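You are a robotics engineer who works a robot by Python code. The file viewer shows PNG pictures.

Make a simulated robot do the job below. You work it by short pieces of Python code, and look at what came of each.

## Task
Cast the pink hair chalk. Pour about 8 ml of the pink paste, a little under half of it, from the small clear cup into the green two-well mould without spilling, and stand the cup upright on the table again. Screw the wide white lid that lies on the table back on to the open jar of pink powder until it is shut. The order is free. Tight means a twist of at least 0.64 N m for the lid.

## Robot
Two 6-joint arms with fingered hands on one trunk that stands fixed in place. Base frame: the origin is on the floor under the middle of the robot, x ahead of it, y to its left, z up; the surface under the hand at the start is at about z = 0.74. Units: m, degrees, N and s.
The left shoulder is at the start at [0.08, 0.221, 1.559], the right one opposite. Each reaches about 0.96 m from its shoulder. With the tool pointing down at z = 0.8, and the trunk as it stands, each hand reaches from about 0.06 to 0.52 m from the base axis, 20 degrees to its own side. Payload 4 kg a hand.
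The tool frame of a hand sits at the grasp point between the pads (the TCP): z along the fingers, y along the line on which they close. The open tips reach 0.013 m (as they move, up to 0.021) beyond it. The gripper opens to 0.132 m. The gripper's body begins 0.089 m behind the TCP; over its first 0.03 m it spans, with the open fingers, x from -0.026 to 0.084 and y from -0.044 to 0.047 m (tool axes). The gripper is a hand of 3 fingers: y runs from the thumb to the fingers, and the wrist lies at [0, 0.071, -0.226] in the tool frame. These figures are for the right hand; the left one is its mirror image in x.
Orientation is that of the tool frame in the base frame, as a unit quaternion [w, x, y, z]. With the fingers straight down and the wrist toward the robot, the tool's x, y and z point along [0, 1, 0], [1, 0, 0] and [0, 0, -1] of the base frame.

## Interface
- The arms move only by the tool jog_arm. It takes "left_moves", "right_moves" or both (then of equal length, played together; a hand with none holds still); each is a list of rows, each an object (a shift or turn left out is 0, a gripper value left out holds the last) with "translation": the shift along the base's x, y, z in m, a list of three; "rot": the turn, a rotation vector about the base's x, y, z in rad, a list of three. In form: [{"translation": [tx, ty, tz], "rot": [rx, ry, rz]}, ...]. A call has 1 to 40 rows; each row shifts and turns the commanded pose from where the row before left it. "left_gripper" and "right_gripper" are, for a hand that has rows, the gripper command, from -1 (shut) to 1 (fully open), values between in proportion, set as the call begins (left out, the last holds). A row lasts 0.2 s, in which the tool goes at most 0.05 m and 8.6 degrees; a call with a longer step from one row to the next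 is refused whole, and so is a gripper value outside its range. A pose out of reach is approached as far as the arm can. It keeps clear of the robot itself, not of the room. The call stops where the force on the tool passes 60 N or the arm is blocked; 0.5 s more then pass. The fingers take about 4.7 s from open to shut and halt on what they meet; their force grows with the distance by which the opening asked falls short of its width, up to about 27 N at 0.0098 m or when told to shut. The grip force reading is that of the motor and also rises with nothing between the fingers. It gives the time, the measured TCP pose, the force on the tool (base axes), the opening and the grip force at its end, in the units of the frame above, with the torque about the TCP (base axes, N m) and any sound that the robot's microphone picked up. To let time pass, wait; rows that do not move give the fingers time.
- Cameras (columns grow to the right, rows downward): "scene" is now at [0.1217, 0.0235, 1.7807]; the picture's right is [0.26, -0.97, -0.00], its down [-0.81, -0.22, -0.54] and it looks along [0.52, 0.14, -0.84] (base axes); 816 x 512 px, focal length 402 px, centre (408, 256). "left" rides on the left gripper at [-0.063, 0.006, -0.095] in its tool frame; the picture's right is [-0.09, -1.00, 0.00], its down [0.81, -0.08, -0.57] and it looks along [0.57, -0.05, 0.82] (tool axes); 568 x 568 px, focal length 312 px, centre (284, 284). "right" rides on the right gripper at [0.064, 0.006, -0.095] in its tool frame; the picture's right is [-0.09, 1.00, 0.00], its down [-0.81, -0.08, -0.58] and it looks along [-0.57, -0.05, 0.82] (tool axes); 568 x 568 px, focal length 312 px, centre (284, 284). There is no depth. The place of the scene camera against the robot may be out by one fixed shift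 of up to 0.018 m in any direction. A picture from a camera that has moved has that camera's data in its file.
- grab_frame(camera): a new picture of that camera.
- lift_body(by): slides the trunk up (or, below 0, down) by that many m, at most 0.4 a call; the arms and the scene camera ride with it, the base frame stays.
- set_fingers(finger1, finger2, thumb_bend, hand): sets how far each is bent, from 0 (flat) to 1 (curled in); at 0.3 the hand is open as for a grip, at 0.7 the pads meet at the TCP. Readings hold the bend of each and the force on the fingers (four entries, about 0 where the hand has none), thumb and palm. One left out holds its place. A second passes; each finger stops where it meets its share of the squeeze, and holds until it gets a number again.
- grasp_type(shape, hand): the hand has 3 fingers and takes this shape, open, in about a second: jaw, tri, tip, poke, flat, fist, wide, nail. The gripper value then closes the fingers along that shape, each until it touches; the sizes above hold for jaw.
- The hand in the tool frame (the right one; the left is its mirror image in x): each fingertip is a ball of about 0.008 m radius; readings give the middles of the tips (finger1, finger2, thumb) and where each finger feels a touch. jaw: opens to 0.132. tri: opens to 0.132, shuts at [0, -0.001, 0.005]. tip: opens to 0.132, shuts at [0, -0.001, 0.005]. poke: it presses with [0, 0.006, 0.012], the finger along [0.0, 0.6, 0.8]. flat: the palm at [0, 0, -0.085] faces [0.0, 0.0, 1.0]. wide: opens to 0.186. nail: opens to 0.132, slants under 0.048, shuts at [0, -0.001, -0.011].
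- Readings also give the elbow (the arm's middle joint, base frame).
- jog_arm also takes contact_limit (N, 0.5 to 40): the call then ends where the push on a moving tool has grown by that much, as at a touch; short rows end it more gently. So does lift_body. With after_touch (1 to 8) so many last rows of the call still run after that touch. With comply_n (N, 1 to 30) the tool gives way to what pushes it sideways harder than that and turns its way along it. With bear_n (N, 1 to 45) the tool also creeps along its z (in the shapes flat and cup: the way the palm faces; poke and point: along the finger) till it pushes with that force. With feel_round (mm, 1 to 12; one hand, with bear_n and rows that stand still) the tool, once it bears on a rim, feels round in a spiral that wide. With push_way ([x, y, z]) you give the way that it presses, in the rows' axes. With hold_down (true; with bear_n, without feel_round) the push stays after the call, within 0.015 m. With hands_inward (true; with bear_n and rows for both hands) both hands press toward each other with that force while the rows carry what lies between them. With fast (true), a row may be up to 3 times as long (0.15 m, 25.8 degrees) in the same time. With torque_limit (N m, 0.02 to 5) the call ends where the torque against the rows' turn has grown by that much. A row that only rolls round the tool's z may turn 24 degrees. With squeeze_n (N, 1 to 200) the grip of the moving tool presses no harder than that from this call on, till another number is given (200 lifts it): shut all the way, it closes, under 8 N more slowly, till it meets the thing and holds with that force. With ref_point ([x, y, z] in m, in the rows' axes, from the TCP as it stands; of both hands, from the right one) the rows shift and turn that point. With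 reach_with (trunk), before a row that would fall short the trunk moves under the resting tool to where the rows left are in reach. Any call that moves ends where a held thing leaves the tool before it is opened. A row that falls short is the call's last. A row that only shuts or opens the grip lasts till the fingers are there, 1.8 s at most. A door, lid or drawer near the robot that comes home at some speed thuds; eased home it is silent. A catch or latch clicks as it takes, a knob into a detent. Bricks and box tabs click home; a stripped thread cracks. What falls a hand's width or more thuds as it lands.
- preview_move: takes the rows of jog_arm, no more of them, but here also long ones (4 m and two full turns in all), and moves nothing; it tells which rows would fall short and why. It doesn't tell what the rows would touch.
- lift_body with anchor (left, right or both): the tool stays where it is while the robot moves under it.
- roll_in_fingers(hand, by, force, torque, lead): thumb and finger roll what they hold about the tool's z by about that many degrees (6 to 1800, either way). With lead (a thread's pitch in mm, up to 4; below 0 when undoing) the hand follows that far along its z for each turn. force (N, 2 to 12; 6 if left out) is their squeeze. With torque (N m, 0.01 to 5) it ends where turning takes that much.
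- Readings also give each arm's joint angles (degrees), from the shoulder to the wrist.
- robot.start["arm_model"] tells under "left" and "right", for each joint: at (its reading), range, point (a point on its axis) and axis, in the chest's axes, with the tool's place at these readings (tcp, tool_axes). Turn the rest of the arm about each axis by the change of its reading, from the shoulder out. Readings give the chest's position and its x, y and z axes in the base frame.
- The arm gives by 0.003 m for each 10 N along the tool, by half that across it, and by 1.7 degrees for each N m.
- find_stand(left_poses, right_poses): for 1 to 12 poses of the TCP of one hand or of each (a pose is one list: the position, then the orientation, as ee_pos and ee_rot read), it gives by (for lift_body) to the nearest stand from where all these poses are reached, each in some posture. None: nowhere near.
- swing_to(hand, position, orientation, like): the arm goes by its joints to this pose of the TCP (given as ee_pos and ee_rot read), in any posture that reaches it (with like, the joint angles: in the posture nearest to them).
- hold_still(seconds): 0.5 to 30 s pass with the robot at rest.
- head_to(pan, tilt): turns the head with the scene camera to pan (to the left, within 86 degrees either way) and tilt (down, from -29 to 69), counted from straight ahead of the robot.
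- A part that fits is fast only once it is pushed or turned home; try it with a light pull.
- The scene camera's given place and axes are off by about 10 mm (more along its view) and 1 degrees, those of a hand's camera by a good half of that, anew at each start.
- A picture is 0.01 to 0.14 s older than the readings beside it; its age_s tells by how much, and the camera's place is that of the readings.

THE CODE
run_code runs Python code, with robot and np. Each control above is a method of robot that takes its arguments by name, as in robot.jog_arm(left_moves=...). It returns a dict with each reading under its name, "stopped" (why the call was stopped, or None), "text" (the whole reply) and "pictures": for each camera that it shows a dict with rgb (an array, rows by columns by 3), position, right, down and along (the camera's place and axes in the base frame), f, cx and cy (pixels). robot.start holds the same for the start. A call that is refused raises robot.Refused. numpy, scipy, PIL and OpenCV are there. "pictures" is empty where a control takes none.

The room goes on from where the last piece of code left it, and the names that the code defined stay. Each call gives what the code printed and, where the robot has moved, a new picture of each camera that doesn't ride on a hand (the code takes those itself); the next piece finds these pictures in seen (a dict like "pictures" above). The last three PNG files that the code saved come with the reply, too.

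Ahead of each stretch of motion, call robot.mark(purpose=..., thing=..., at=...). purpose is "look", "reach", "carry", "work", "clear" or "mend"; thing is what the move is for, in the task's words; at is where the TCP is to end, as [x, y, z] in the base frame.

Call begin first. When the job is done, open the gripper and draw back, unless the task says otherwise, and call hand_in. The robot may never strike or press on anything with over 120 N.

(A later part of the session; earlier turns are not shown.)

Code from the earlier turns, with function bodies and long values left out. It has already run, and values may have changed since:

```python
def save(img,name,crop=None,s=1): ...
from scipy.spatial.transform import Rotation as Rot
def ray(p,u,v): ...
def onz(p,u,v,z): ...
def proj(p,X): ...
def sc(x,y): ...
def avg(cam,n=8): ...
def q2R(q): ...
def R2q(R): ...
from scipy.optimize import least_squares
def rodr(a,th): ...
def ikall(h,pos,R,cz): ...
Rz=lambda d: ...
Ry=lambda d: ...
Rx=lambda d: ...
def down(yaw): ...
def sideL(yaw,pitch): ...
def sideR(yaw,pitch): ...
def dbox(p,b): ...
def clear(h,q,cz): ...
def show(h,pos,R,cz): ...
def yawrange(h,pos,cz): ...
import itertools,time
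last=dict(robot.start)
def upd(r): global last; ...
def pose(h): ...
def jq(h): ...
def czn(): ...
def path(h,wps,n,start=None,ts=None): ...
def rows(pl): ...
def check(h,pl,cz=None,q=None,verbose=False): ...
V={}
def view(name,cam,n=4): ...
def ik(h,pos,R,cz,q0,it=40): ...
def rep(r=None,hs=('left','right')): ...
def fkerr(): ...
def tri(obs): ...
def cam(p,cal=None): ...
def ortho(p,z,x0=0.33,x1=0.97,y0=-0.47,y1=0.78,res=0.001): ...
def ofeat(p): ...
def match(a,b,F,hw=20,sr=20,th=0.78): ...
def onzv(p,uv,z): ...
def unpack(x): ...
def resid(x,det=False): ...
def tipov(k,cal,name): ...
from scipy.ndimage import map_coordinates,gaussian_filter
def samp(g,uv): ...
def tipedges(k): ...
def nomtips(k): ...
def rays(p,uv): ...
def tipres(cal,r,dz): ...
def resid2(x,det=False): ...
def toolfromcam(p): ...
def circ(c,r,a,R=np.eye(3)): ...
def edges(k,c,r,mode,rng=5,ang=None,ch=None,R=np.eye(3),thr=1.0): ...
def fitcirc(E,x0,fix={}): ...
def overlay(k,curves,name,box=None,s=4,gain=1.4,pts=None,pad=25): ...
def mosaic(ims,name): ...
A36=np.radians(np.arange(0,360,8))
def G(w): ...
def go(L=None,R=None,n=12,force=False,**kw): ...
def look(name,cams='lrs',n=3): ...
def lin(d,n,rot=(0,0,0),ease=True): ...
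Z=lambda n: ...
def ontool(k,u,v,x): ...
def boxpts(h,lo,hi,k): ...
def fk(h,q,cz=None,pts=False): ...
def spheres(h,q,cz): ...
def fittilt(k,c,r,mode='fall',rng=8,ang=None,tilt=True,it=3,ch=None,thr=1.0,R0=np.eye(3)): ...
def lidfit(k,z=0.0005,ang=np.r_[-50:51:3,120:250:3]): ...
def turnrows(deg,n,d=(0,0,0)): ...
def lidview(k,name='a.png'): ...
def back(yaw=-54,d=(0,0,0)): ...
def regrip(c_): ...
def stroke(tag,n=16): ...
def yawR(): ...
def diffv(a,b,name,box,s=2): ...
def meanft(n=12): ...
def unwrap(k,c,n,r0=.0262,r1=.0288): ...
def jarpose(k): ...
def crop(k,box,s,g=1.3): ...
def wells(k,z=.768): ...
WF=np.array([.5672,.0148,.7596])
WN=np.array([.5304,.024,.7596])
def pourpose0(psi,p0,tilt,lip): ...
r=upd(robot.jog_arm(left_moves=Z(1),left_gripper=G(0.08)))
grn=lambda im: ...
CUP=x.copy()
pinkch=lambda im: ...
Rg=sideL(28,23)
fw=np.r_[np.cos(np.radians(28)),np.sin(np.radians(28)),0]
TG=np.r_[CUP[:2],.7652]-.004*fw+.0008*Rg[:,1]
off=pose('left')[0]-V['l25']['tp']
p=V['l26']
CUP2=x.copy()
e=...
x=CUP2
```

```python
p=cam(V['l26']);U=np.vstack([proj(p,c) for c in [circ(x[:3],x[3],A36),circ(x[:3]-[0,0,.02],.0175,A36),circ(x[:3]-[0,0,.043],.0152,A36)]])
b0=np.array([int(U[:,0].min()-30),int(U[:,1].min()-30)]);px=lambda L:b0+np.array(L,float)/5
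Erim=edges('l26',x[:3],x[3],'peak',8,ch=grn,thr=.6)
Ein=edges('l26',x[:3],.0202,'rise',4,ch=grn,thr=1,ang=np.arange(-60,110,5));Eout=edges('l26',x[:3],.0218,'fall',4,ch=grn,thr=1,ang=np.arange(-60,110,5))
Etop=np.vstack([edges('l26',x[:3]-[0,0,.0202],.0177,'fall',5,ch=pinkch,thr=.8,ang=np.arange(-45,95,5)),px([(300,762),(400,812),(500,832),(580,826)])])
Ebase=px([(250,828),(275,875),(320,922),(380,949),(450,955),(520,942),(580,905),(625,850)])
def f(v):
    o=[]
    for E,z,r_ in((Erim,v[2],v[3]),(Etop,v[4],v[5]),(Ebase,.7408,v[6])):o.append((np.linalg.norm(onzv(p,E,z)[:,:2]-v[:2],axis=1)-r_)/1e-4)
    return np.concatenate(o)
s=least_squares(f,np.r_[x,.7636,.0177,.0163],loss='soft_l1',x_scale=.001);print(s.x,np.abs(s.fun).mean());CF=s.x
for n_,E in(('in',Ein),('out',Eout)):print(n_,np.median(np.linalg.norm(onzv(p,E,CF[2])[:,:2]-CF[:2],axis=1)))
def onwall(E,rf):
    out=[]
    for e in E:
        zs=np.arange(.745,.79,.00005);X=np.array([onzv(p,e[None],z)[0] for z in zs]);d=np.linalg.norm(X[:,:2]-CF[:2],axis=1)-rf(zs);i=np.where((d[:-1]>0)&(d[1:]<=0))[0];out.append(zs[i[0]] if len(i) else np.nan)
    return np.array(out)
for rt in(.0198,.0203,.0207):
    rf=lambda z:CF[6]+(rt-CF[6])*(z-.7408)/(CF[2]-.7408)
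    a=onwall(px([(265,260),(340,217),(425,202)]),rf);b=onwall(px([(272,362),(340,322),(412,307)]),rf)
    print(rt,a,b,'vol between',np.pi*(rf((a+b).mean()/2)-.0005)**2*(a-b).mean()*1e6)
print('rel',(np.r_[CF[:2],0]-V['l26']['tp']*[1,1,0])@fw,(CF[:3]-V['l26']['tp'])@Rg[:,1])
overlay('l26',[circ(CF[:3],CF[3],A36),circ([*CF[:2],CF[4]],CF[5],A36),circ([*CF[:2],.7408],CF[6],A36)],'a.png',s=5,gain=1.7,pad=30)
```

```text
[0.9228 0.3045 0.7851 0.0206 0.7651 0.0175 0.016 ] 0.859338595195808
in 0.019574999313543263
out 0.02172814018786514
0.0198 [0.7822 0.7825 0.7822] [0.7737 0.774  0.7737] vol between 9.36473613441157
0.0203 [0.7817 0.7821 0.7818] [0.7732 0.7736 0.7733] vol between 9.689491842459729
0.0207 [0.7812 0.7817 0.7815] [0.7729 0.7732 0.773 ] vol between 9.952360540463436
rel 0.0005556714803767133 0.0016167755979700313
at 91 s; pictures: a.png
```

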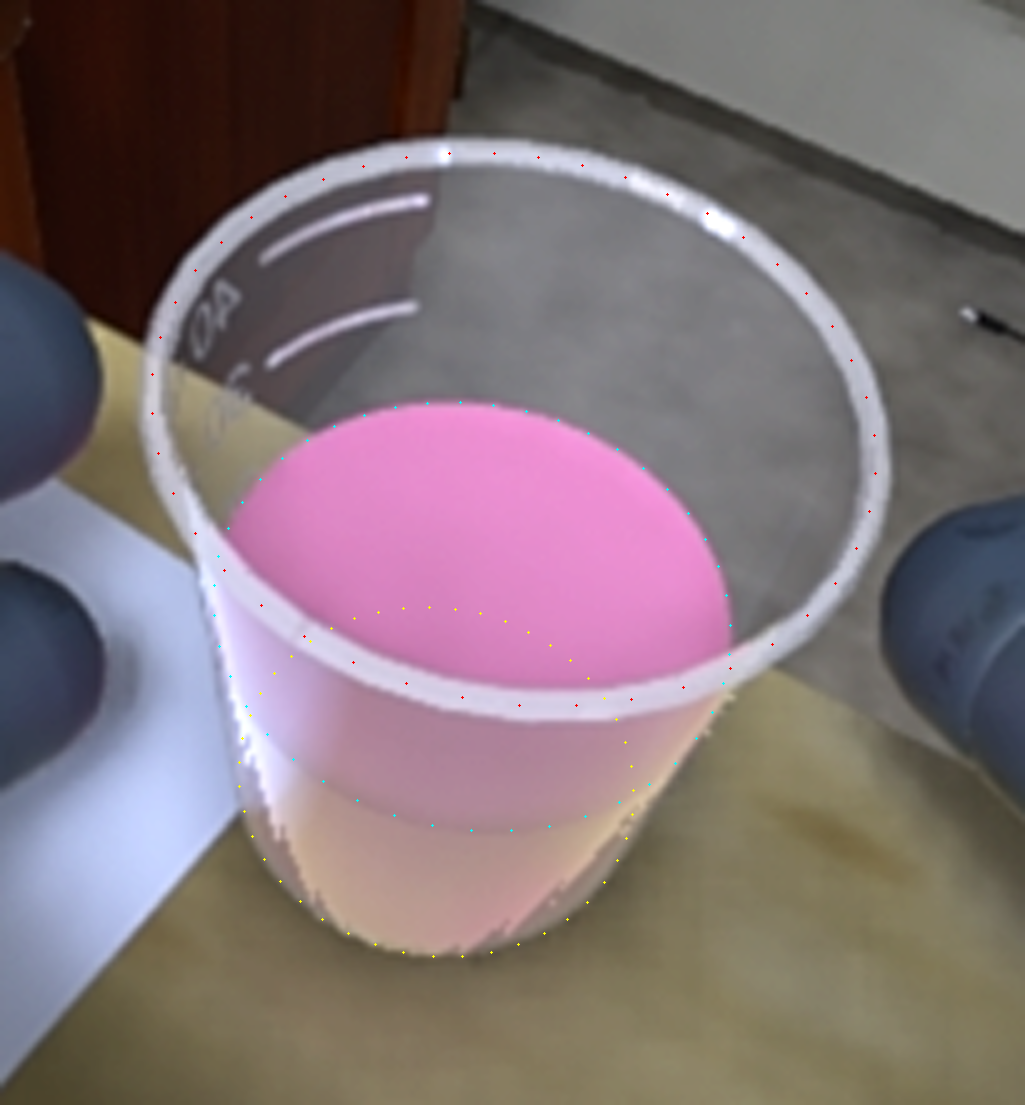

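```python
d=-.0028*fw+.0022*Rg[:,1]+[0,0,.0013]
r=upd(robot.jog_arm(left_moves=lin(d,1)+Z(9),left_gripper=-1,squeeze_n=6));rep(r,['left']);print(last['left_fingertips'])
look('27','l',n=6)
RR=.0208
def cupfit(k,c0=None,R0=None,rng=10,ang=None):
    p=V[k];c=p['tp']+p['tR']@(CUPT if c0 is None else c0);R=p['tR']@(CUPR if R0 is None else R0)
    pc=cam(p);x=np.r_[c,0,0]
    for i in range(4):
        Rx_=R@Rot.from_rotvec([x[3],x[4],0]).as_matrix();E=edges(k,x[:3],RR,'peak',rng if i<2 else 6,ang,R=Rx_,ch=lambda im:np.minimum(im[...,1],im[...,2]),thr=.6);d=rays(pc,E)
        def f(x):
            n=(R@Rot.from_rotvec([x[3],x[4],0]).as_matrix())[:,2];X=pc['position']+d*(((x[:3]-pc['position'])@n)/(d@n))[:,None]
            return np.r_[(np.linalg.norm(X-x[:3],axis=1)-RR)/.0001,x[3:]/.1]
        s=least_squares(f,x,loss='cauchy',x_scale=.001);x=s.x
    Rw=R@Rot.from_rotvec([x[3],x[4],0]).as_matrix()
    return x[:3],Rw,p['tR'].T@(x[:3]-p['tp']),p['tR'].T@Rw,np.median(np.abs(s.fun))
CUPR=sideL(0,23).T;CUPT=CUPR@np.array([.004,0,.019])
for k in['l26','l27']:
    c,Rw,ct,Rt,e=cupfit(k,rng=16);print(k,c,'tilt deg',np.degrees(Rw[:2,2]),'in tool',CUPR.T@ct,np.degrees((CUPR.T@Rt)[:2,2]),e)
def cupcurves(c,Rw): return [circ(c,RR,A36,Rw),circ(c-.0202*Rw[:,2],.0177,A36,Rw),circ(c-.0447*Rw[:,2],.0162,A36,Rw)]
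overlay('l27',cupcurves(c,Rw),'a.png',s=4,gain=1.7,pad=60)
```

```text
t 93.6 stopped None cz 1.2093
  left [0.9214, 0.3026, 0.7655] [0.535, -0.2, 0.81, 0.132] F [-0.4, 1.0, 0.4] T [0.0, 0.01, 0.05] w 0.0309 g 6.1 ff [3.8, 2.3, 0.1, 0.0, 6.2, 0.1] q [4.3, 48.2, 0.0, 25.6, 83.4, -18.0, 16.3]
   > left_mean force: [0.13, 0.09, -0.01]
   > left_touch: [[-0.0115, 0.0181, 0.0032], [0.0109, 0.0171, 0.0063], [-0.0002, -0.0172, 0.0028]]
   > right_mean force: [-0.17, -0.25, -0.12]
   > left joints allow a turn about the tool's z of: [0.0, 0.0]
[[-0.0118, 0.0235, 0.0049], [0.0123, 0.0227, 0.0054], [0.0005, -0.0232, 0.0041]]
  left tcp by cam [0.9196 0.303  0.7637]
l26 [0.9235 0.3046 0.7845] tilt deg [ 0.3059 -0.4165] in tool [0.0011 0.0014 0.0205] [-0.0541 -0.4583] 0.31814127907233214
l27 [0.9233 0.3049 0.7826] tilt deg [-1.6307 -1.6204] in tool [ 0.0041 -0.      0.0189] [-2.385  -0.6604] 0.3459940434096149
at 94 s; pictures: scene, a.png
```

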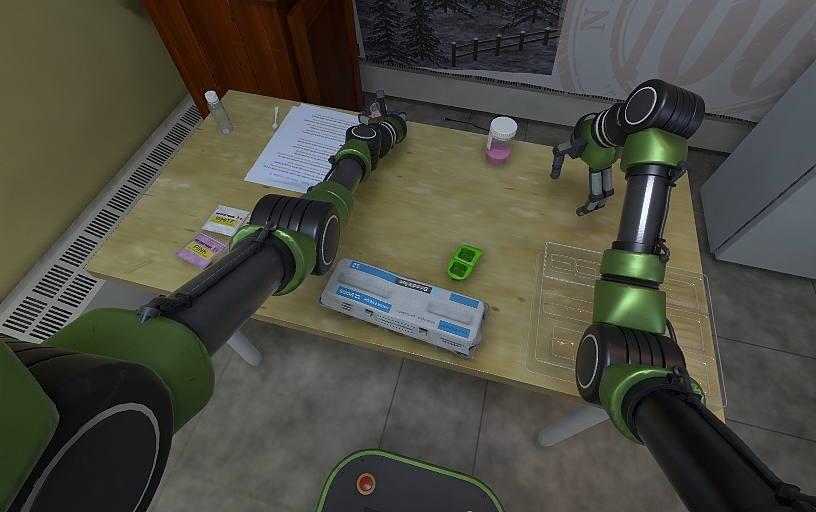

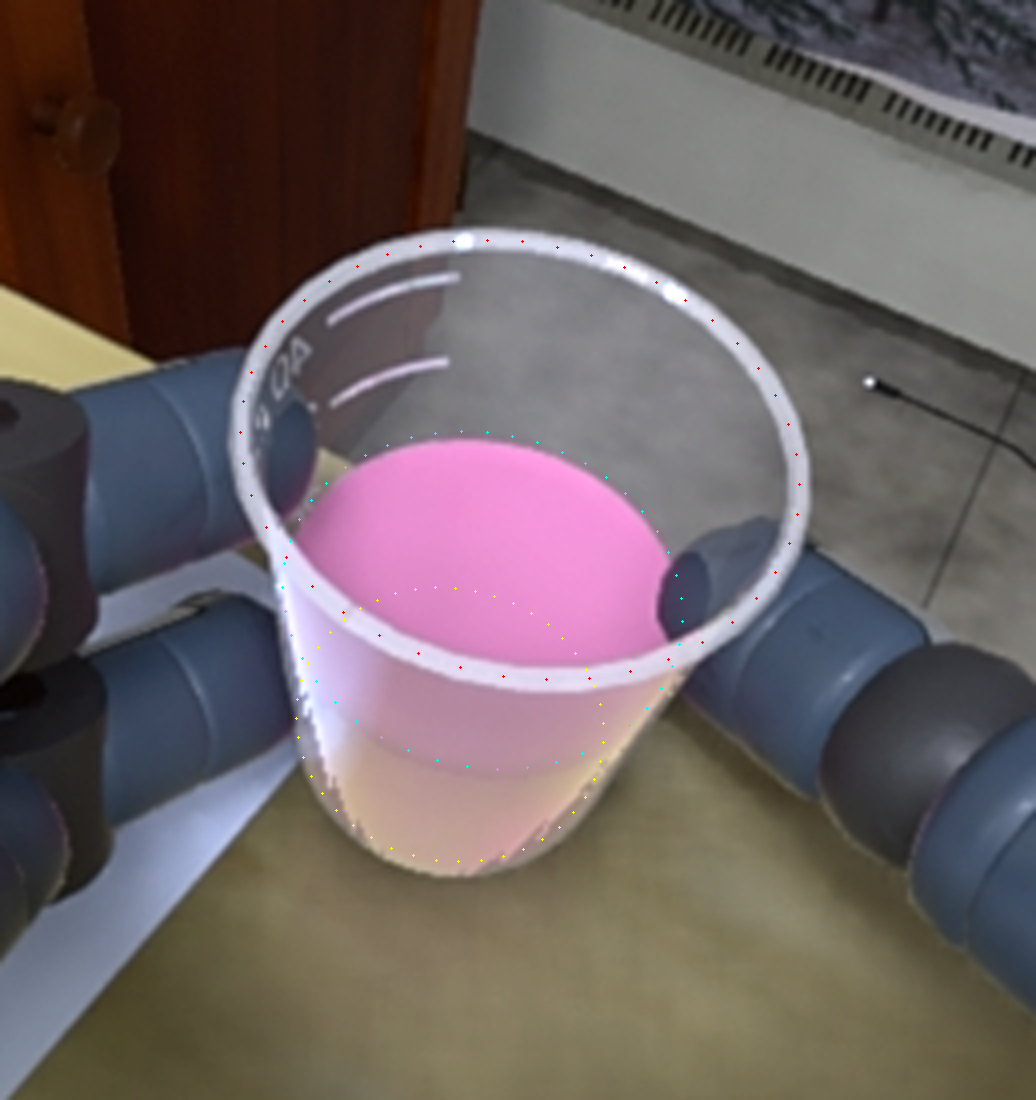

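```python
RB,RT,HI=.0155,.0197,.0437
gz,gx,gy=np.meshgrid(np.arange(-HI+.0002,0,.0004),np.arange(-.02,.02,.0004)+.0002,np.arange(-.02,.02,.0004)+.0002,indexing='ij')
ins=np.hypot(gx,gy)<RT+(RT-RB)*gz/HI;VOX=np.c_[gx[ins],gy[ins],gz[ins]];dv=.4**3/1000
print('full',len(VOX)*dv,'V0',(VOX[:,2]<-.0202).sum()*dv)
def vhold(t):
    t=np.radians(t);n=np.array([-np.sin(t),0,np.cos(t)]);return (VOX@n<np.array([RT,0,0])@n).sum()*dv
print({t:round(vhold(t),1) for t in range(40,74,2)})
CUPT=CUPR@np.array([.0041,0,.019])
def pourpose(psi,tilt,lip):
    Rw=Rz(psi)@Ry(tilt);R=Rw@CUPR.T;return np.array(lip)-R@(CUPT+CUPR@[.0215,0,0]),R
PSI=-5;fwd=Rz(PSI)[:,0]
pre=pourpose(PSI,33,WF-.004*fwd+[0,0,.045]);print(pre[0])
p0_,R0_=pose('left')
wps=[(p0_+[-.008,-.004,.035],sideL(27,23)),((0.80,0.22,0.85),sideL(17,27)),((0.64,0.08,0.85),sideL(2,42)),pre]
pl=path('left',wps,30);check('left',pl,verbose=True);print(robot.preview_move(left_moves=rows(pl))['text'])
```

```text
full 42.60812800000001 V0 20.547840000000004
{40: np.float64(24.8), 42: np.float64(23.6), 44: np.float64(22.4), 46: np.float64(21.2), 48: np.float64(19.8), 50: np.float64(18.4), 52: np.float64(16.9), 54: np.float64(15.4), 56: np.float64(13.9), 58: np.float64(12.4), 60: np.float64(11.0), 62: np.float64(9.7), 64: np.float64(8.4), 66: np.float64(7.2), 68: np.float64(6.0), 70: np.float64(5.0), 72: np.float64(4.0)}
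[0.5315 0.0179 0.8026]
[0.9214 0.3026 0.7655] [  4.  49.  25.  84. -18.  15.] 0.0001 (0.038, 'palm', 'table')
[0.9204 0.3023 0.7734] [  4.  47.  30.  74. -19.  26.] 0.0001 (0.045, 'palm', 'table')
[0.9187 0.3014 0.7834] [  4.  45.  36.  65. -20.  35.] 0.0001 (0.055, 'palm', 'table')
[0.9161 0.3    0.7939] [  4.  43.  41.  58. -22.  43.] 0.0 (0.066, 'palm', 'table')
[0.9123 0.298  0.8024] [  4.  41.  45.  53. -24.  49.] 0.0001 (0.065, 'fa', 'carton')
[0.906  0.2943 0.8101] [  4.  39.  50.  49. -27.  53.] 0.0001 (0.06, 'el', 'carton')
[0.8965 0.2883 0.8183] [  4.  37.  56.  45. -30.  58.] 0.0 (0.051, 'el', 'carton')
[0.8837 0.2798 0.8264] [  4.  34.  63.  42. -34.  62.] 0.0 (0.042, 'el', 'carton')
[0.8678 0.269  0.8342] [  4.  31.  69.  39. -38.  65.] 0.0 (0.037, 'el', 'carton')
[0.8495 0.2563 0.8411] [  3.  28.  75.  37. -41.  68.] 0.0 (0.036, 'el', 'carton')
[0.8299 0.2422 0.8464] [  2.  25.  81.  36. -44.  71.] 0.0 (0.036, 'fa', 'carton')
[0.8103 0.2278 0.8495] [  1.  22.  87.  35. -47.  72.] 0.0 (0.032, 'fa', 'carton')
[0.7923 0.2139 0.85  ] [  1.  20.  91.  35. -50.  74.] 0.0 (0.032, 'fa', 'carton')
[0.7745 0.199  0.85  ] [ -0.  18.  95.  34. -53.  76.] 0.0 (0.033, 'fa', 'carton')
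[0.7566 0.1828 0.85  ] [ -2.  17.  98.  33. -56.  78.] 0.0 (0.035, 'fa', 'carton')
[0.7387 0.166  0.85  ] [ -3.  15. 101.  33. -59.  80.] 0.0 (0.039, 'fa', 'carton')
[0.7208 0.1489 0.85  ] [ -4.  14. 104.  32. -62.  82.] 0.0 (0.042, 'fa', 'carton')
[0.703  0.1321 0.85  ] [ -6.  12. 107.  32. -65.  84.] 0.0 (0.046, 'fa', 'carton')
[0.6854 0.1161 0.85  ] [ -7.  11. 110.  31. -67.  86.] 0.0 (0.05, 'fa', 'carton')
[0.668  0.1012 0.85  ] [ -9.  10. 112.  31. -69.  87.] 0.0 (0.055, 'fa', 'carton')
[0.6509 0.0878 0.85  ] [-10.   9. 115.  31. -72.  89.] 0.0 (0.061, 'fa', 'carton')
[0.6343 0.0761 0.8498] [-12.   8. 117.  31. -74.  91.] 0.0 (0.066, 'fa', 'carton')
[0.6183 0.0657 0.847 ] [-13.   7. 118.  31. -76.  93.] 0.0 (0.071, 'fa', 'carton')
[0.6032 0.0563 0.842 ] [-14.   6. 119.  30. -78.  94.] 0.0 (0.075, 'fa', 'carton')
[0.5891 0.0479 0.8357] [-16.   5. 120.  30. -79.  96.] 0.0 (0.078, 'palm', 'carton')
[0.5761 0.0406 0.8289] [-17.   4. 121.  30. -80.  97.] 0.0 (0.071, 'palm', 'carton')
[0.5643 0.0342 0.8222] [-18.   4. 121.  30. -81.  98.] 0.0 (0.065, 'palm', 'carton')
[0.5539 0.0288 0.816 ] [-18.   3. 122.  31. -81.  98.] 0.0002 (0.06, 'palm', 'carton')
[0.5449 0.0243 0.8106] [-19.   2. 122.  31. -82.  99.] 0.0001 (0.056, 'palm', 'carton')
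[0.5374 0.0207 0.8061] [-20.   1. 122.  31. -82. 100.] 0.0001 (0.053, 'palm', 'carton')
[0.5315 0.0179 0.8026] [-20.   1. 122.  31. -82. 100.] 0.0001 (0.05, 'palm', 'carton')
left end q [-20.   1. 122.  31. -82. 100.] maxerr 0.0002 max dq 10 clear (0.032, 'fa', 'carton') step 0.025 2.4
every row is in reach
left fingertips at the last pose, as now bent (base frame): [[0.543, 0.041, 0.807], [0.523, 0.042, 0.793], [0.529, -0.005, 0.801]]
at 94 s; pictures: scene
```

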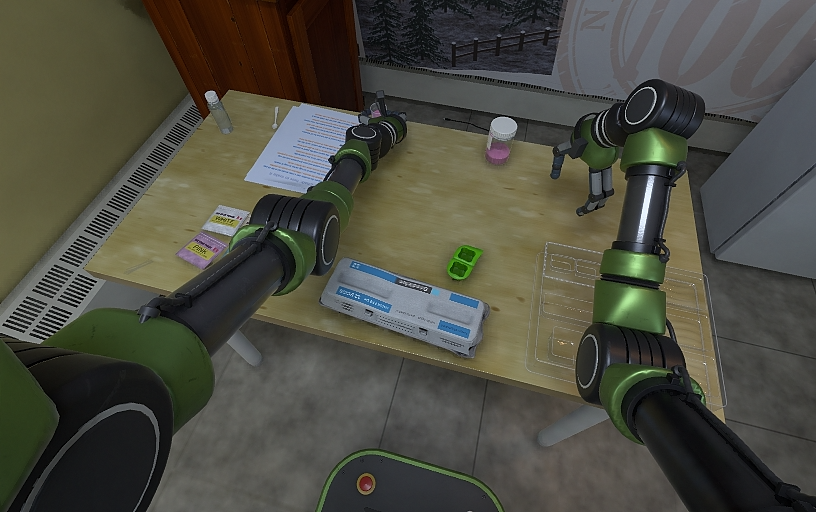

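```python
CHOME=pose('left')
robot.mark(purpose='carry',thing='small clear cup',at=[float(v) for v in pre[0]])
go(L=[(p0_+[-.008,-.004,.035],sideL(27,23)),((0.80,0.22,0.85),sideL(17,26)),((0.66,0.095,0.85),sideL(3,36)),((0.538,0.02,0.822),sideL(-5,48))],n=28)
look('28',n=6)
c,Rw,ct,Rt,e=cupfit('l28',rng=16);print(c,'tilt deg',np.degrees(Rw[:2,2]),'in tool',CUPR.T@ct,np.degrees((CUPR.T@Rt)[:2,2]),e)
overlay('l28',cupcurves(c,Rw)[::2]+[np.array([WF,WN])],'a.png',box=(100,60,480,420),s=3,gain=1.5)
save(crop('r28',(220,340,400,520),6),'b.png')
```

```text
left end q [-21.  -2. 125.  30. -76.  96.] maxerr 0.0002 max dq 11 clear (0.031, 'fa', 'carton') step 0.026 2.3
t 100.3 stopped None cz 1.2092
  left [0.5344, 0.0213, 0.8251] [0.356, 0.042, 0.933, -0.017] F [0.2, 0.1, -0.4] T [0.0, 0.01, 0.0] w 0.0307 g 6.1 ff [3.1, 2.7, 0.0, 0.0, 5.8, 0.0] q [-20.6, -1.9, 0.0, 126.0, 29.8, -76.6, 95.5]
   > left_touch: [[-0.0107, 0.0179, 0.0038], [0.0109, 0.0169, 0.0057], [-0.0001, -0.0168, 0.0034]]
   > left joints allow a turn about the tool's z of: [50.0, -60.0]
  left tcp by cam [0.5355 0.0218 0.8246]
  right tcp by cam [ 0.6996 -0.1518  0.8534]
[0.5473 0.0198 0.8399] tilt deg [22.3879 -3.1626] in tool [ 0.0042 -0.0009  0.0189] [-1.8939 -1.1509] 0.3385947628075682
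at 100 s; pictures: scene, a.png, b.png
```

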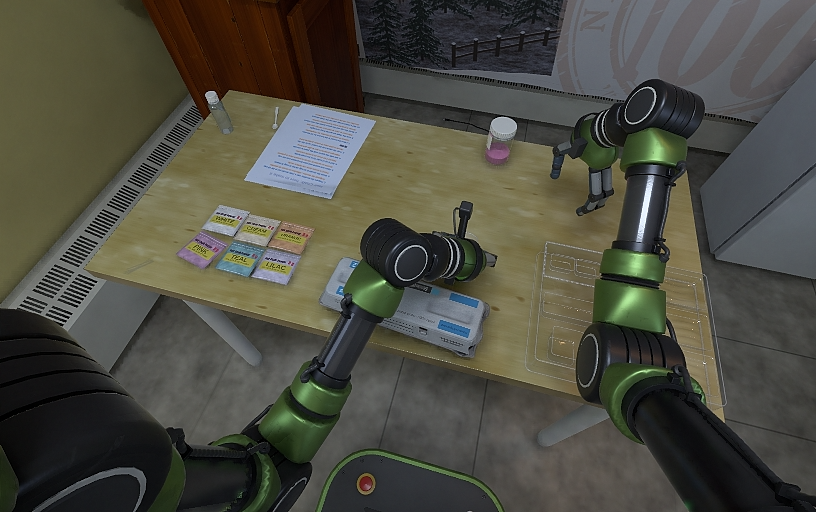

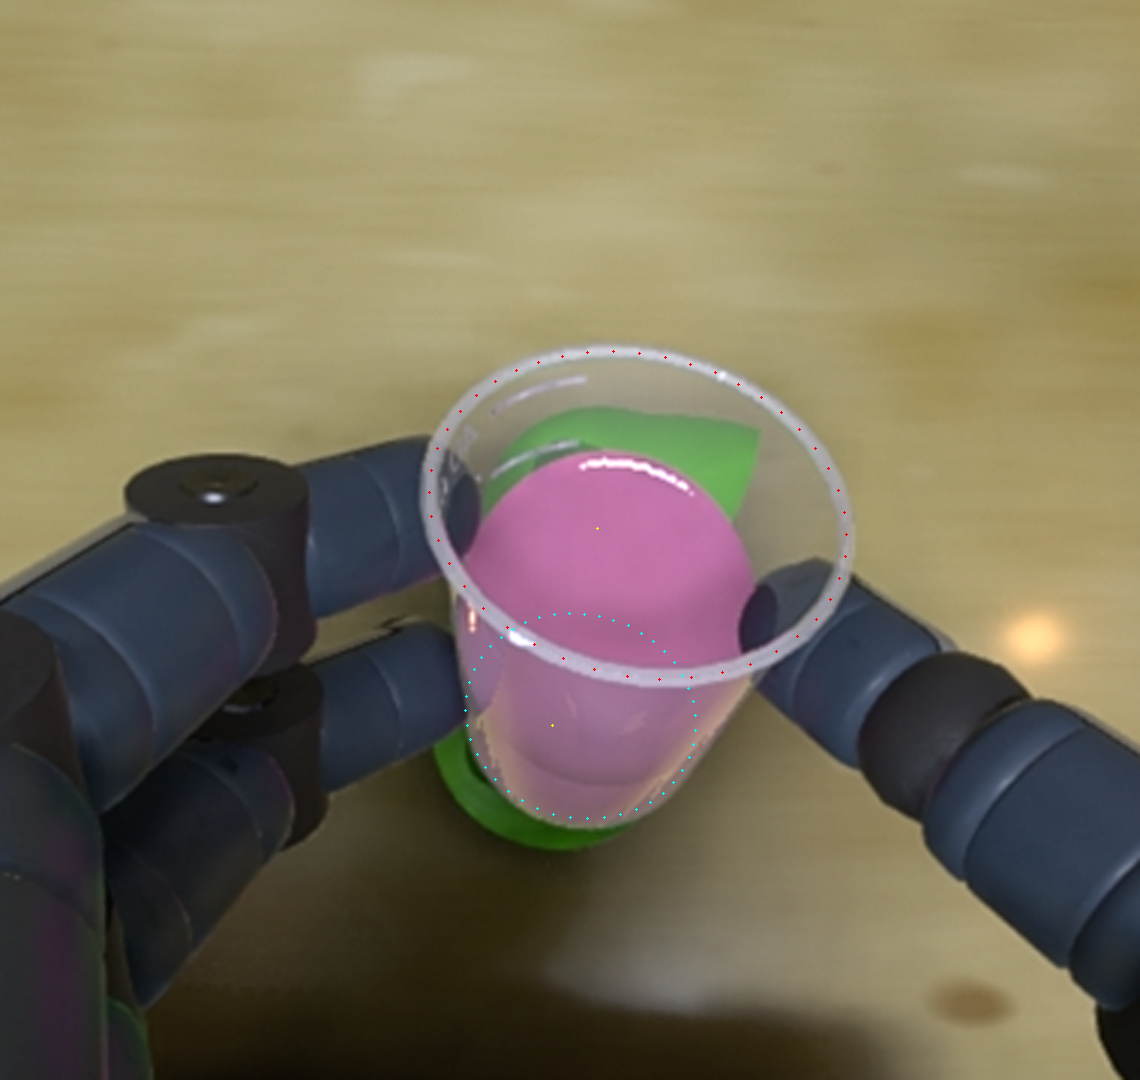

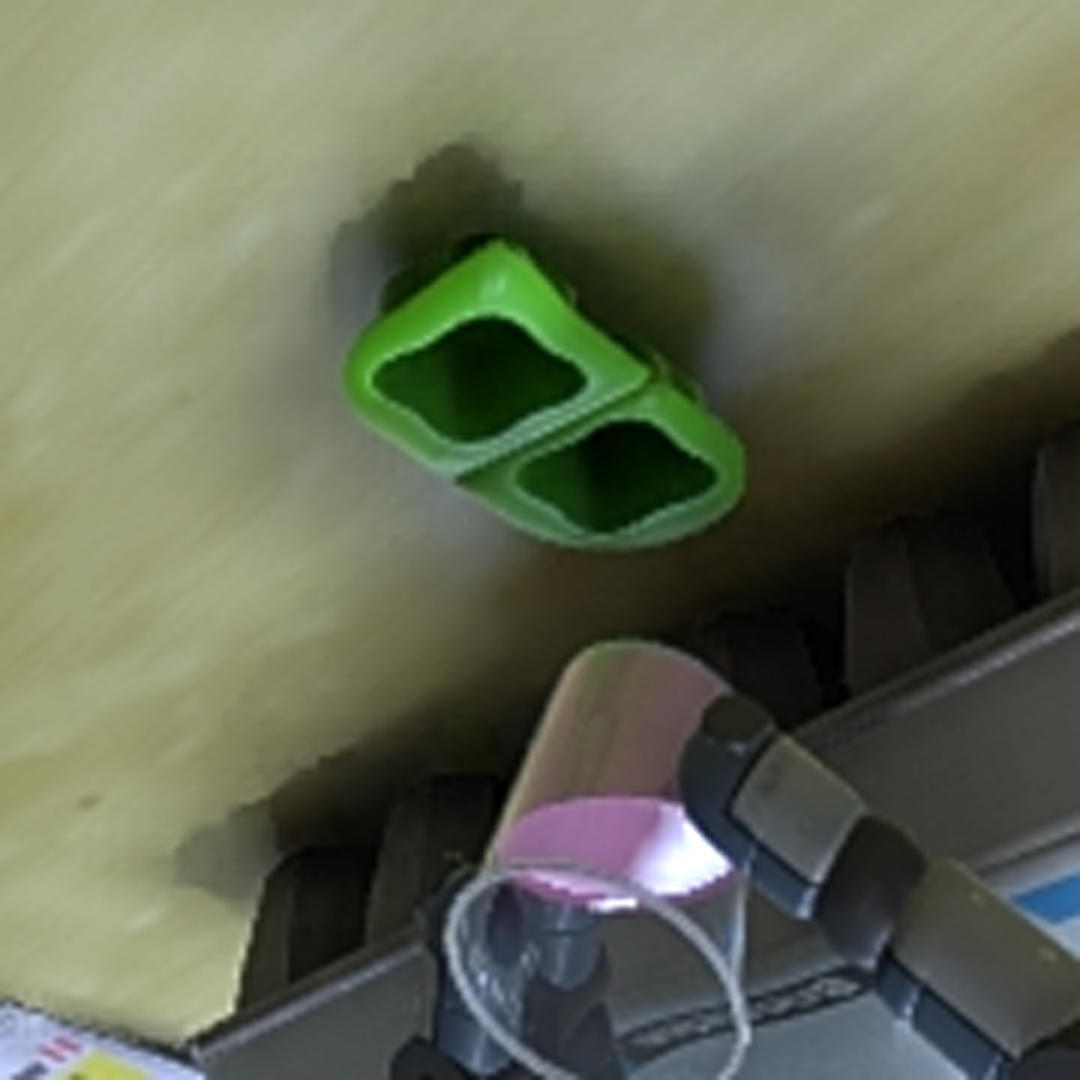

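```python
CUPT=CUPR@np.array([.0042,-.0006,.019])
def lipnow(k):
    p=V[k];return p['tp']+p['tR']@(CUPT+CUPR@[.0215,0,0])
def tiltnow():
    a=pose('left')[1]@CUPR[:,2];return np.degrees(np.arccos(a[2])),np.degrees(np.arctan2(a[1],a[0]))
def tiltrows(dt,dlip,n,ease=True):
    p,R=pose('left');lt=CUPT+CUPR@[.0215,0,0];l0=p+R@lt;ax=Rz(PSI)[:,1]
    u=np.linspace(0,1,n+1);s=0.35*u+0.65*(0.5-0.5*np.cos(np.pi*u)) if ease else u;pl=[]
    for k in s:
        Rk=rodr(ax,np.radians(dt*k))@R;pl.append((l0+np.array(dlip)*k-Rk@lt,Rk))
    return pl
print(lipnow('l28'),tiltnow())
robot.mark(purpose='work',thing='pink paste from the small clear cup into the green two-well mould',at=[float(v) for v in pourpose(PSI,58,WF-.004*fwd+[0,0,.025])[0]])
pl=tiltrows(42-tiltnow()[0],WF-.004*fwd+[0,0,.037]-lipnow('l28'),10);check('left',pl)
r=upd(robot.jog_arm(left_moves=rows(pl)));rep(r,['left'])
look('29',n=6);print(lipnow('l29')-WF,tiltnow())
def pourview(t):
    p=V['l'+t];c=p['tp']+p['tR']@CUPT;Rw=p['tR']@CUPR;L=lipnow('l'+t)
    sq=lambda C:np.array([C+Rz(-14)@np.array([a,b,0])*.0137 for a,b in itertools.product([-1,-.5,0,.5,1],repeat=2) if max(abs(a),abs(b))==1 or a==b==0])
    cv=cupcurves(c,Rw)[::2]+[np.vstack([sq(WF),sq(WN)]),np.array([[L[0],L[1],z] for z in np.linspace(.76,L[2],8)])]
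    overlay('l'+t,cv,'a.png',box=(190,100,430,380),s=4,gain=1.4);overlay('r'+t,cv,'b.png',box=(260,360,370,490),s=8,gain=1.4)
pourview('29')
c,Rw,ct,Rt,e=cupfit('l29',rng=10);print('in tool',CUPR.T@ct,np.degrees((CUPR.T@Rt)[:2,2]),e)
```

```text
[0.5667 0.0184 0.8309] (np.float64(25.225280332580038), np.float64(-4.973494558309143))
left end q [-19.   6. 119.  33. -91. 106.] maxerr 0.0002 max dq 2 clear (0.056, 'palm', 'carton') step 0.003 2.3
t 102.7 stopped None cz 1.2092
  left [0.5315, 0.0169, 0.799] [0.219, 0.043, 0.975, -0.008] F [1.7, -0.9, -0.7] T [-0.03, -0.02, -0.02] w 0.0292 g 5.7 ff [4.2, 2.2, 0.0, 0.0, 6.3, 0.1] q [-19.2, 6.1, 0.0, 118.6, 32.7, -90.3, 105.1]
   > left_touch: [[-0.0104, 0.0183, 0.0028], [0.0111, 0.0169, 0.0057], [0.0, -0.0175, 0.0024]]
   > left joints allow a turn about the tool's z of: [30.0, -60.0]
  left tcp by cam [0.5314 0.0173 0.7992]
  right tcp by cam [ 0.6996 -0.1518  0.8534]
[-0.0042 -0.0009  0.0366] (np.float64(41.68962307857127), np.float64(-5.21686687101442))
in tool [ 0.0036 -0.0004  0.0186] [-4.5725 -1.1001] 0.42033883834412256
at 103 s; pictures: scene, a.png, b.png
```

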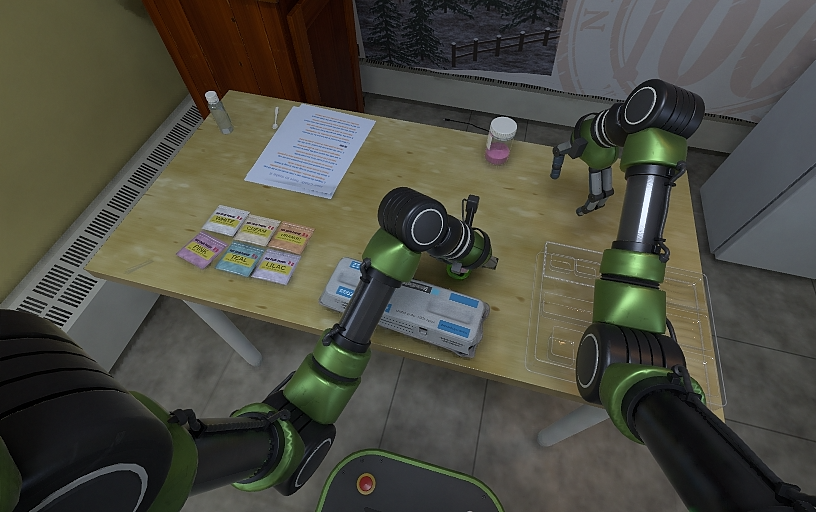

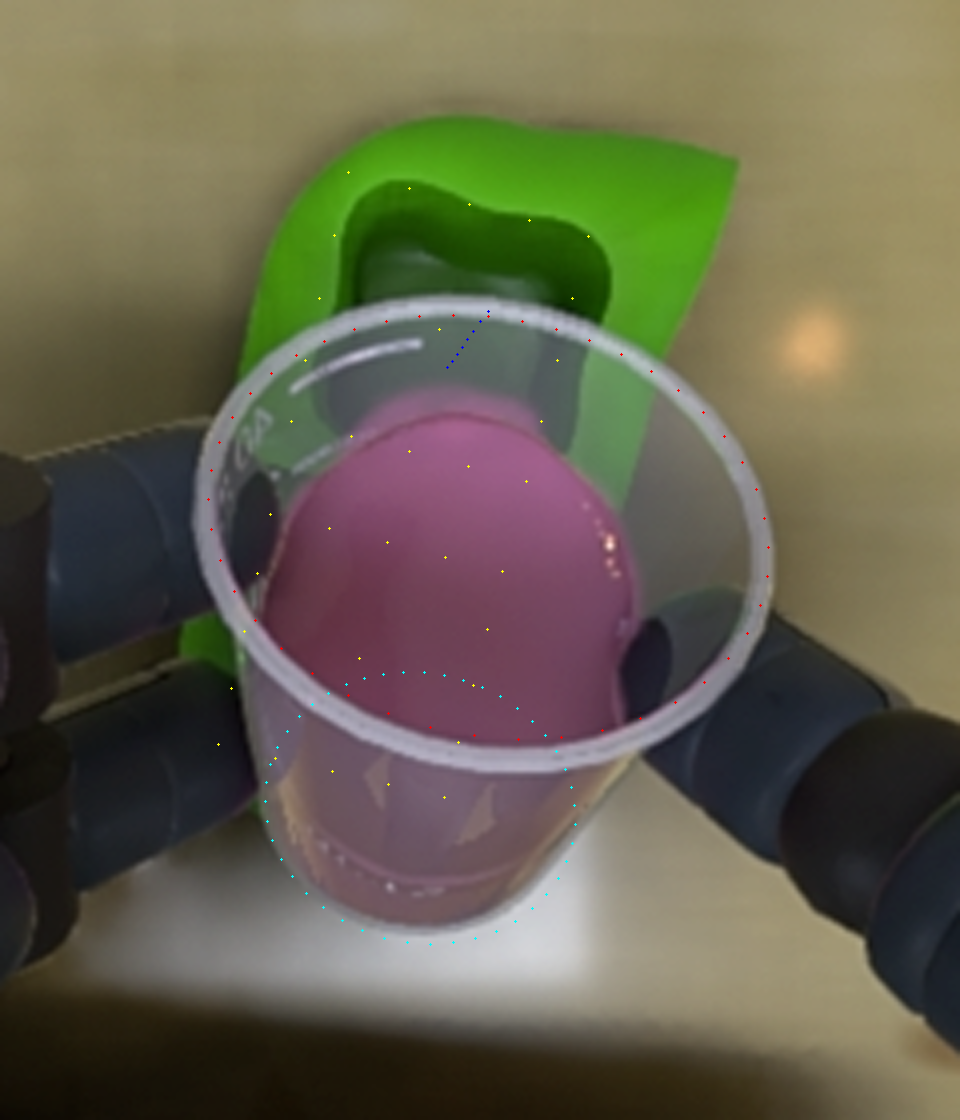

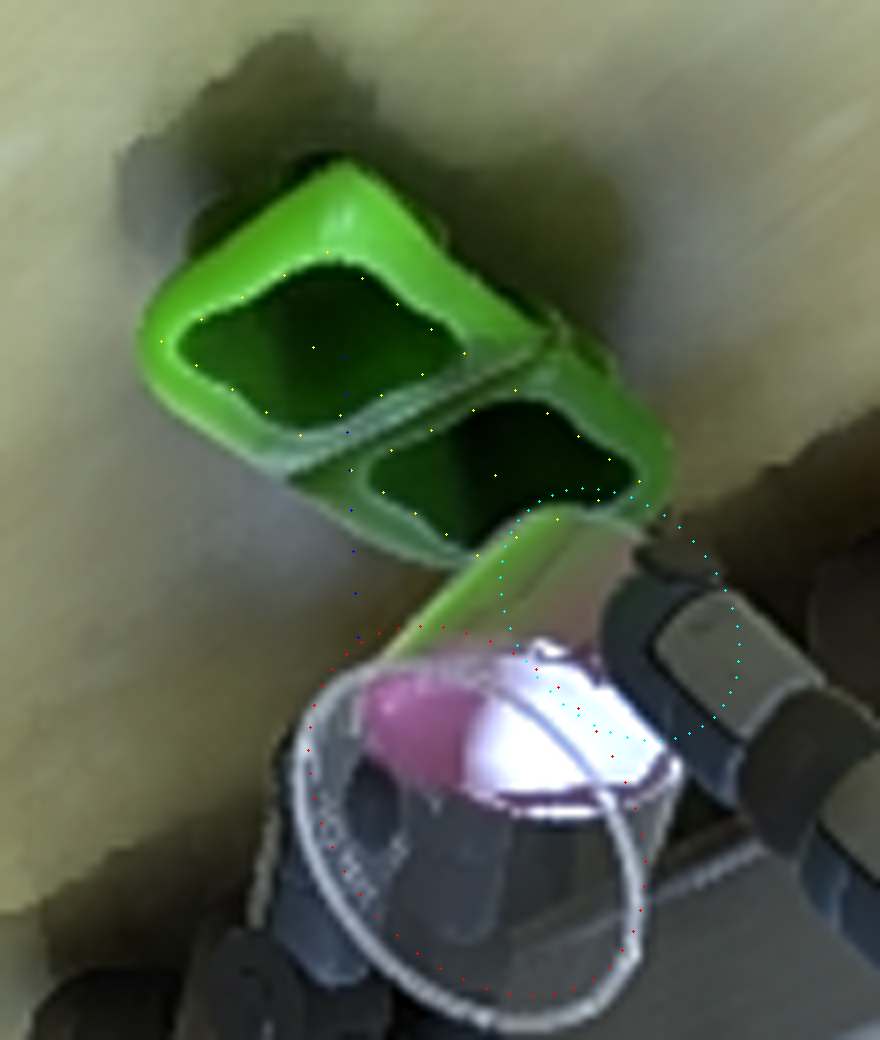

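```python
def bandpts(k,c,Rw,rng,ang):
    # middle of the white rim band: mean of its rising and falling edges
    p=cam(V[k]);im=p['rgb'].astype(float);g=gaussian_filter(np.minimum(im[...,1],im[...,2]),.5)
    a=np.radians(ang);u=proj(p,circ(c,RR,a,Rw));t=proj(p,circ(c,RR,a+.01,Rw))-u;n=np.c_[t[:,1],-t[:,0]];n/=np.linalg.norm(n,axis=1)[:,None]
    dist=np.linalg.norm(circ(c,RR,a,Rw)-p['position'],axis=1);out=[];rr=np.arange(-rng,rng+.01,.1)
    for ui,ni,di in zip(u,n,dist):
        hw=max(.9,.00072*p['f']/di);f=lambda o:samp(g,ui+np.outer(rr+o,ni))
        sc_=np.minimum(f(-hw*.45)-f(-hw-1.0),f(hw*.45)-f(hw+1.0));i=sc_.argmax()
        if sc_[i]>5 and 0<i<len(rr)-1:
            w=np.clip(sc_-.6*sc_[i],0,None)*(np.abs(rr-rr[i])<2.5);out.append(ui+ni*(rr*w).sum()/w.sum())
    return np.array(out)
def rimfit(k,c,Rw,rng=8):
    pc=cam(V[k]);x=np.r_[c,0,0]
    for i in range(3):
        E=bandpts(k,x[:3],Rw@Rot.from_rotvec([x[3],x[4],0]).as_matrix(),rng if i<2 else 3,np.arange(0,360,3));d=rays(pc,E)
        def f(x):
            n=(Rw@Rot.from_rotvec([x[3],x[4],0]).as_matrix())[:,2];X=pc['position']+d*(((x[:3]-pc['position'])@n)/(d@n))[:,None]
            return (np.linalg.norm(X-x[:3],axis=1)-RR)/(.0001 if k[0]=='l' else .0003)
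        s=least_squares(f,x,loss='cauchy' if i else 'soft_l1',x_scale=.001);x=s.x
    return x[:3],Rw@Rot.from_rotvec([x[3],x[4],0]).as_matrix(),np.median(np.abs(s.fun)),len(E)
def tl(Rw): return round(float(np.degrees(np.arccos(Rw[2,2]))),2),round(float(np.degrees(np.arctan2(Rw[1,2],Rw[0,2]))),1)
def lowlip(c,Rw,r_=.0215):
    n=Rw[:,2];d=np.array([0,0,-1.])+n*n[2];return c+r_*d/np.linalg.norm(d)
FIT={}
def cupstate(t,cams='lr',ct=None,Rt=None):
    p=V['l'+t];c,Rw,e,n=rimfit('l'+t,p['tp']+p['tR']@(CUPT if ct is None else ct),p['tR']@(CUPR if Rt is None else Rt),12);FIT['l'+t]=(c,Rw)
    R00=sideL(0,23)
    print(t,'L: tilt',tl(Rw),'in hand',R00@p['tR'].T@(c-p['tp']),np.degrees((R00@p['tR'].T@Rw)[:2,2]),'lip-WF',lowlip(c,Rw)-WF,round(e,2),n)
    if 'r' in cams:
        c2,R2,e,n=rimfit('r'+t,c+[0,0,.003],Rw,5);FIT['r'+t]=(c2,R2);print('   R: tilt',tl(R2),'lip-WF',lowlip(c2,R2)-WF,round(e,2),n)
    return p['tR'].T@(c-p['tp']),p['tR'].T@Rw
cupstate('26','l');cupstate('27','l');cupstate('28');ct,Rt=cupstate('29')
mosaic([overlay(k,cupcurves(*FIT[k])[::2],None,s=3,gain=1.6,pad=15) for k in['l27','l28','l29']],'a.png')
```

```text
26 L: tilt (0.45, -72.1) in hand [0.0013 0.0014 0.0204] [-0.2086 -0.3937] lip-WF [0.363  0.2693 0.0246] 0.28 118
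27 L: tilt (2.36, -137.1) in hand [ 0.0042 -0.0001  0.0188] [-2.4683 -0.6042] lip-WF [0.3405 0.2755 0.022 ] 0.3 119
28 L: tilt (23.14, -8.1) in hand [ 0.0044 -0.0009  0.0188] [-2.0002 -1.188 ] lip-WF [-0.0003  0.0022  0.0717] 0.31 119
   R: tilt (24.28, -3.2) lip-WF [-0.0029  0.0065  0.0735] 0.57 115
29 L: tilt (37.26, -7.0) in hand [ 0.0037 -0.0004  0.0185] [-4.4855 -0.9742] lip-WF [-0.0038 -0.0014  0.0379] 0.27 120
   R: tilt (39.02, -3.9) lip-WF [-0.005   0.0032  0.0392] 0.34 113
at 103 s; pictures: a.png
```

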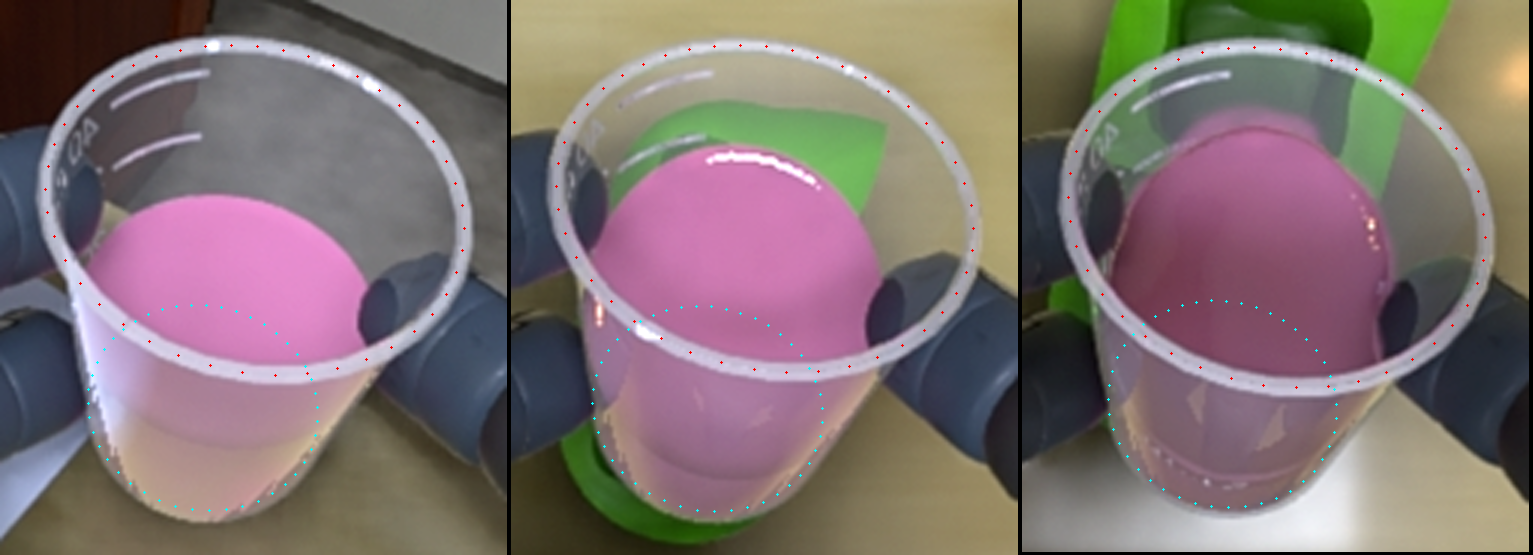

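```python
def rwall(z): return .0177+(z+.0202)*(RT-RB)/HI
def cuppts(v,R0,z,r_,a,ef=1.):
    Rw=R0@Rot.from_rotvec([v[3],v[4],0]).as_matrix();e=v[5]*ef
    return v[:3]+np.c_[r_*(1+e)*np.cos(a),r_*(1-e)*np.sin(a),z+0*a]@Rw.T
def surfpts(v,R0,a,sl):
    # surface plane in the cup's frame: z = sl0 + sl1*x + sl2*y
    z=np.full_like(a,sl[0])
    for i in range(6):
        e=v[5]*np.clip(1+z/.0447,0,1);r_=rwall(z);z=sl[0]+sl[1]*r_*(1+e)*np.cos(a)+sl[2]*r_*(1-e)*np.sin(a)
    return cuppts(v,R0,z,rwall(z),a,np.clip(1+z/.0447,0,1))
def curvedist(U,E):
    d=np.linalg.norm(E[:,None]-U[None],axis=2);i=d.argmin(1);t=U[(i+1)%len(U)]-U[i-1];t/=np.linalg.norm(t,axis=1)[:,None];w=E-U[i];return w[:,0]*t[:,1]-w[:,1]*t[:,0]
AF=np.radians(np.arange(0,360,1.))
def show4(ks,name='a.png',box=(230,160,390,345),s=4.5,g=1.7): mosaic([crop(k,box,s,g) for k in ks],name)
show4(['l27','l28']);show4(['l29'],'b.png',s=6,g=2.0)
```

```text
at 103 s; pictures: a.png, b.png
```

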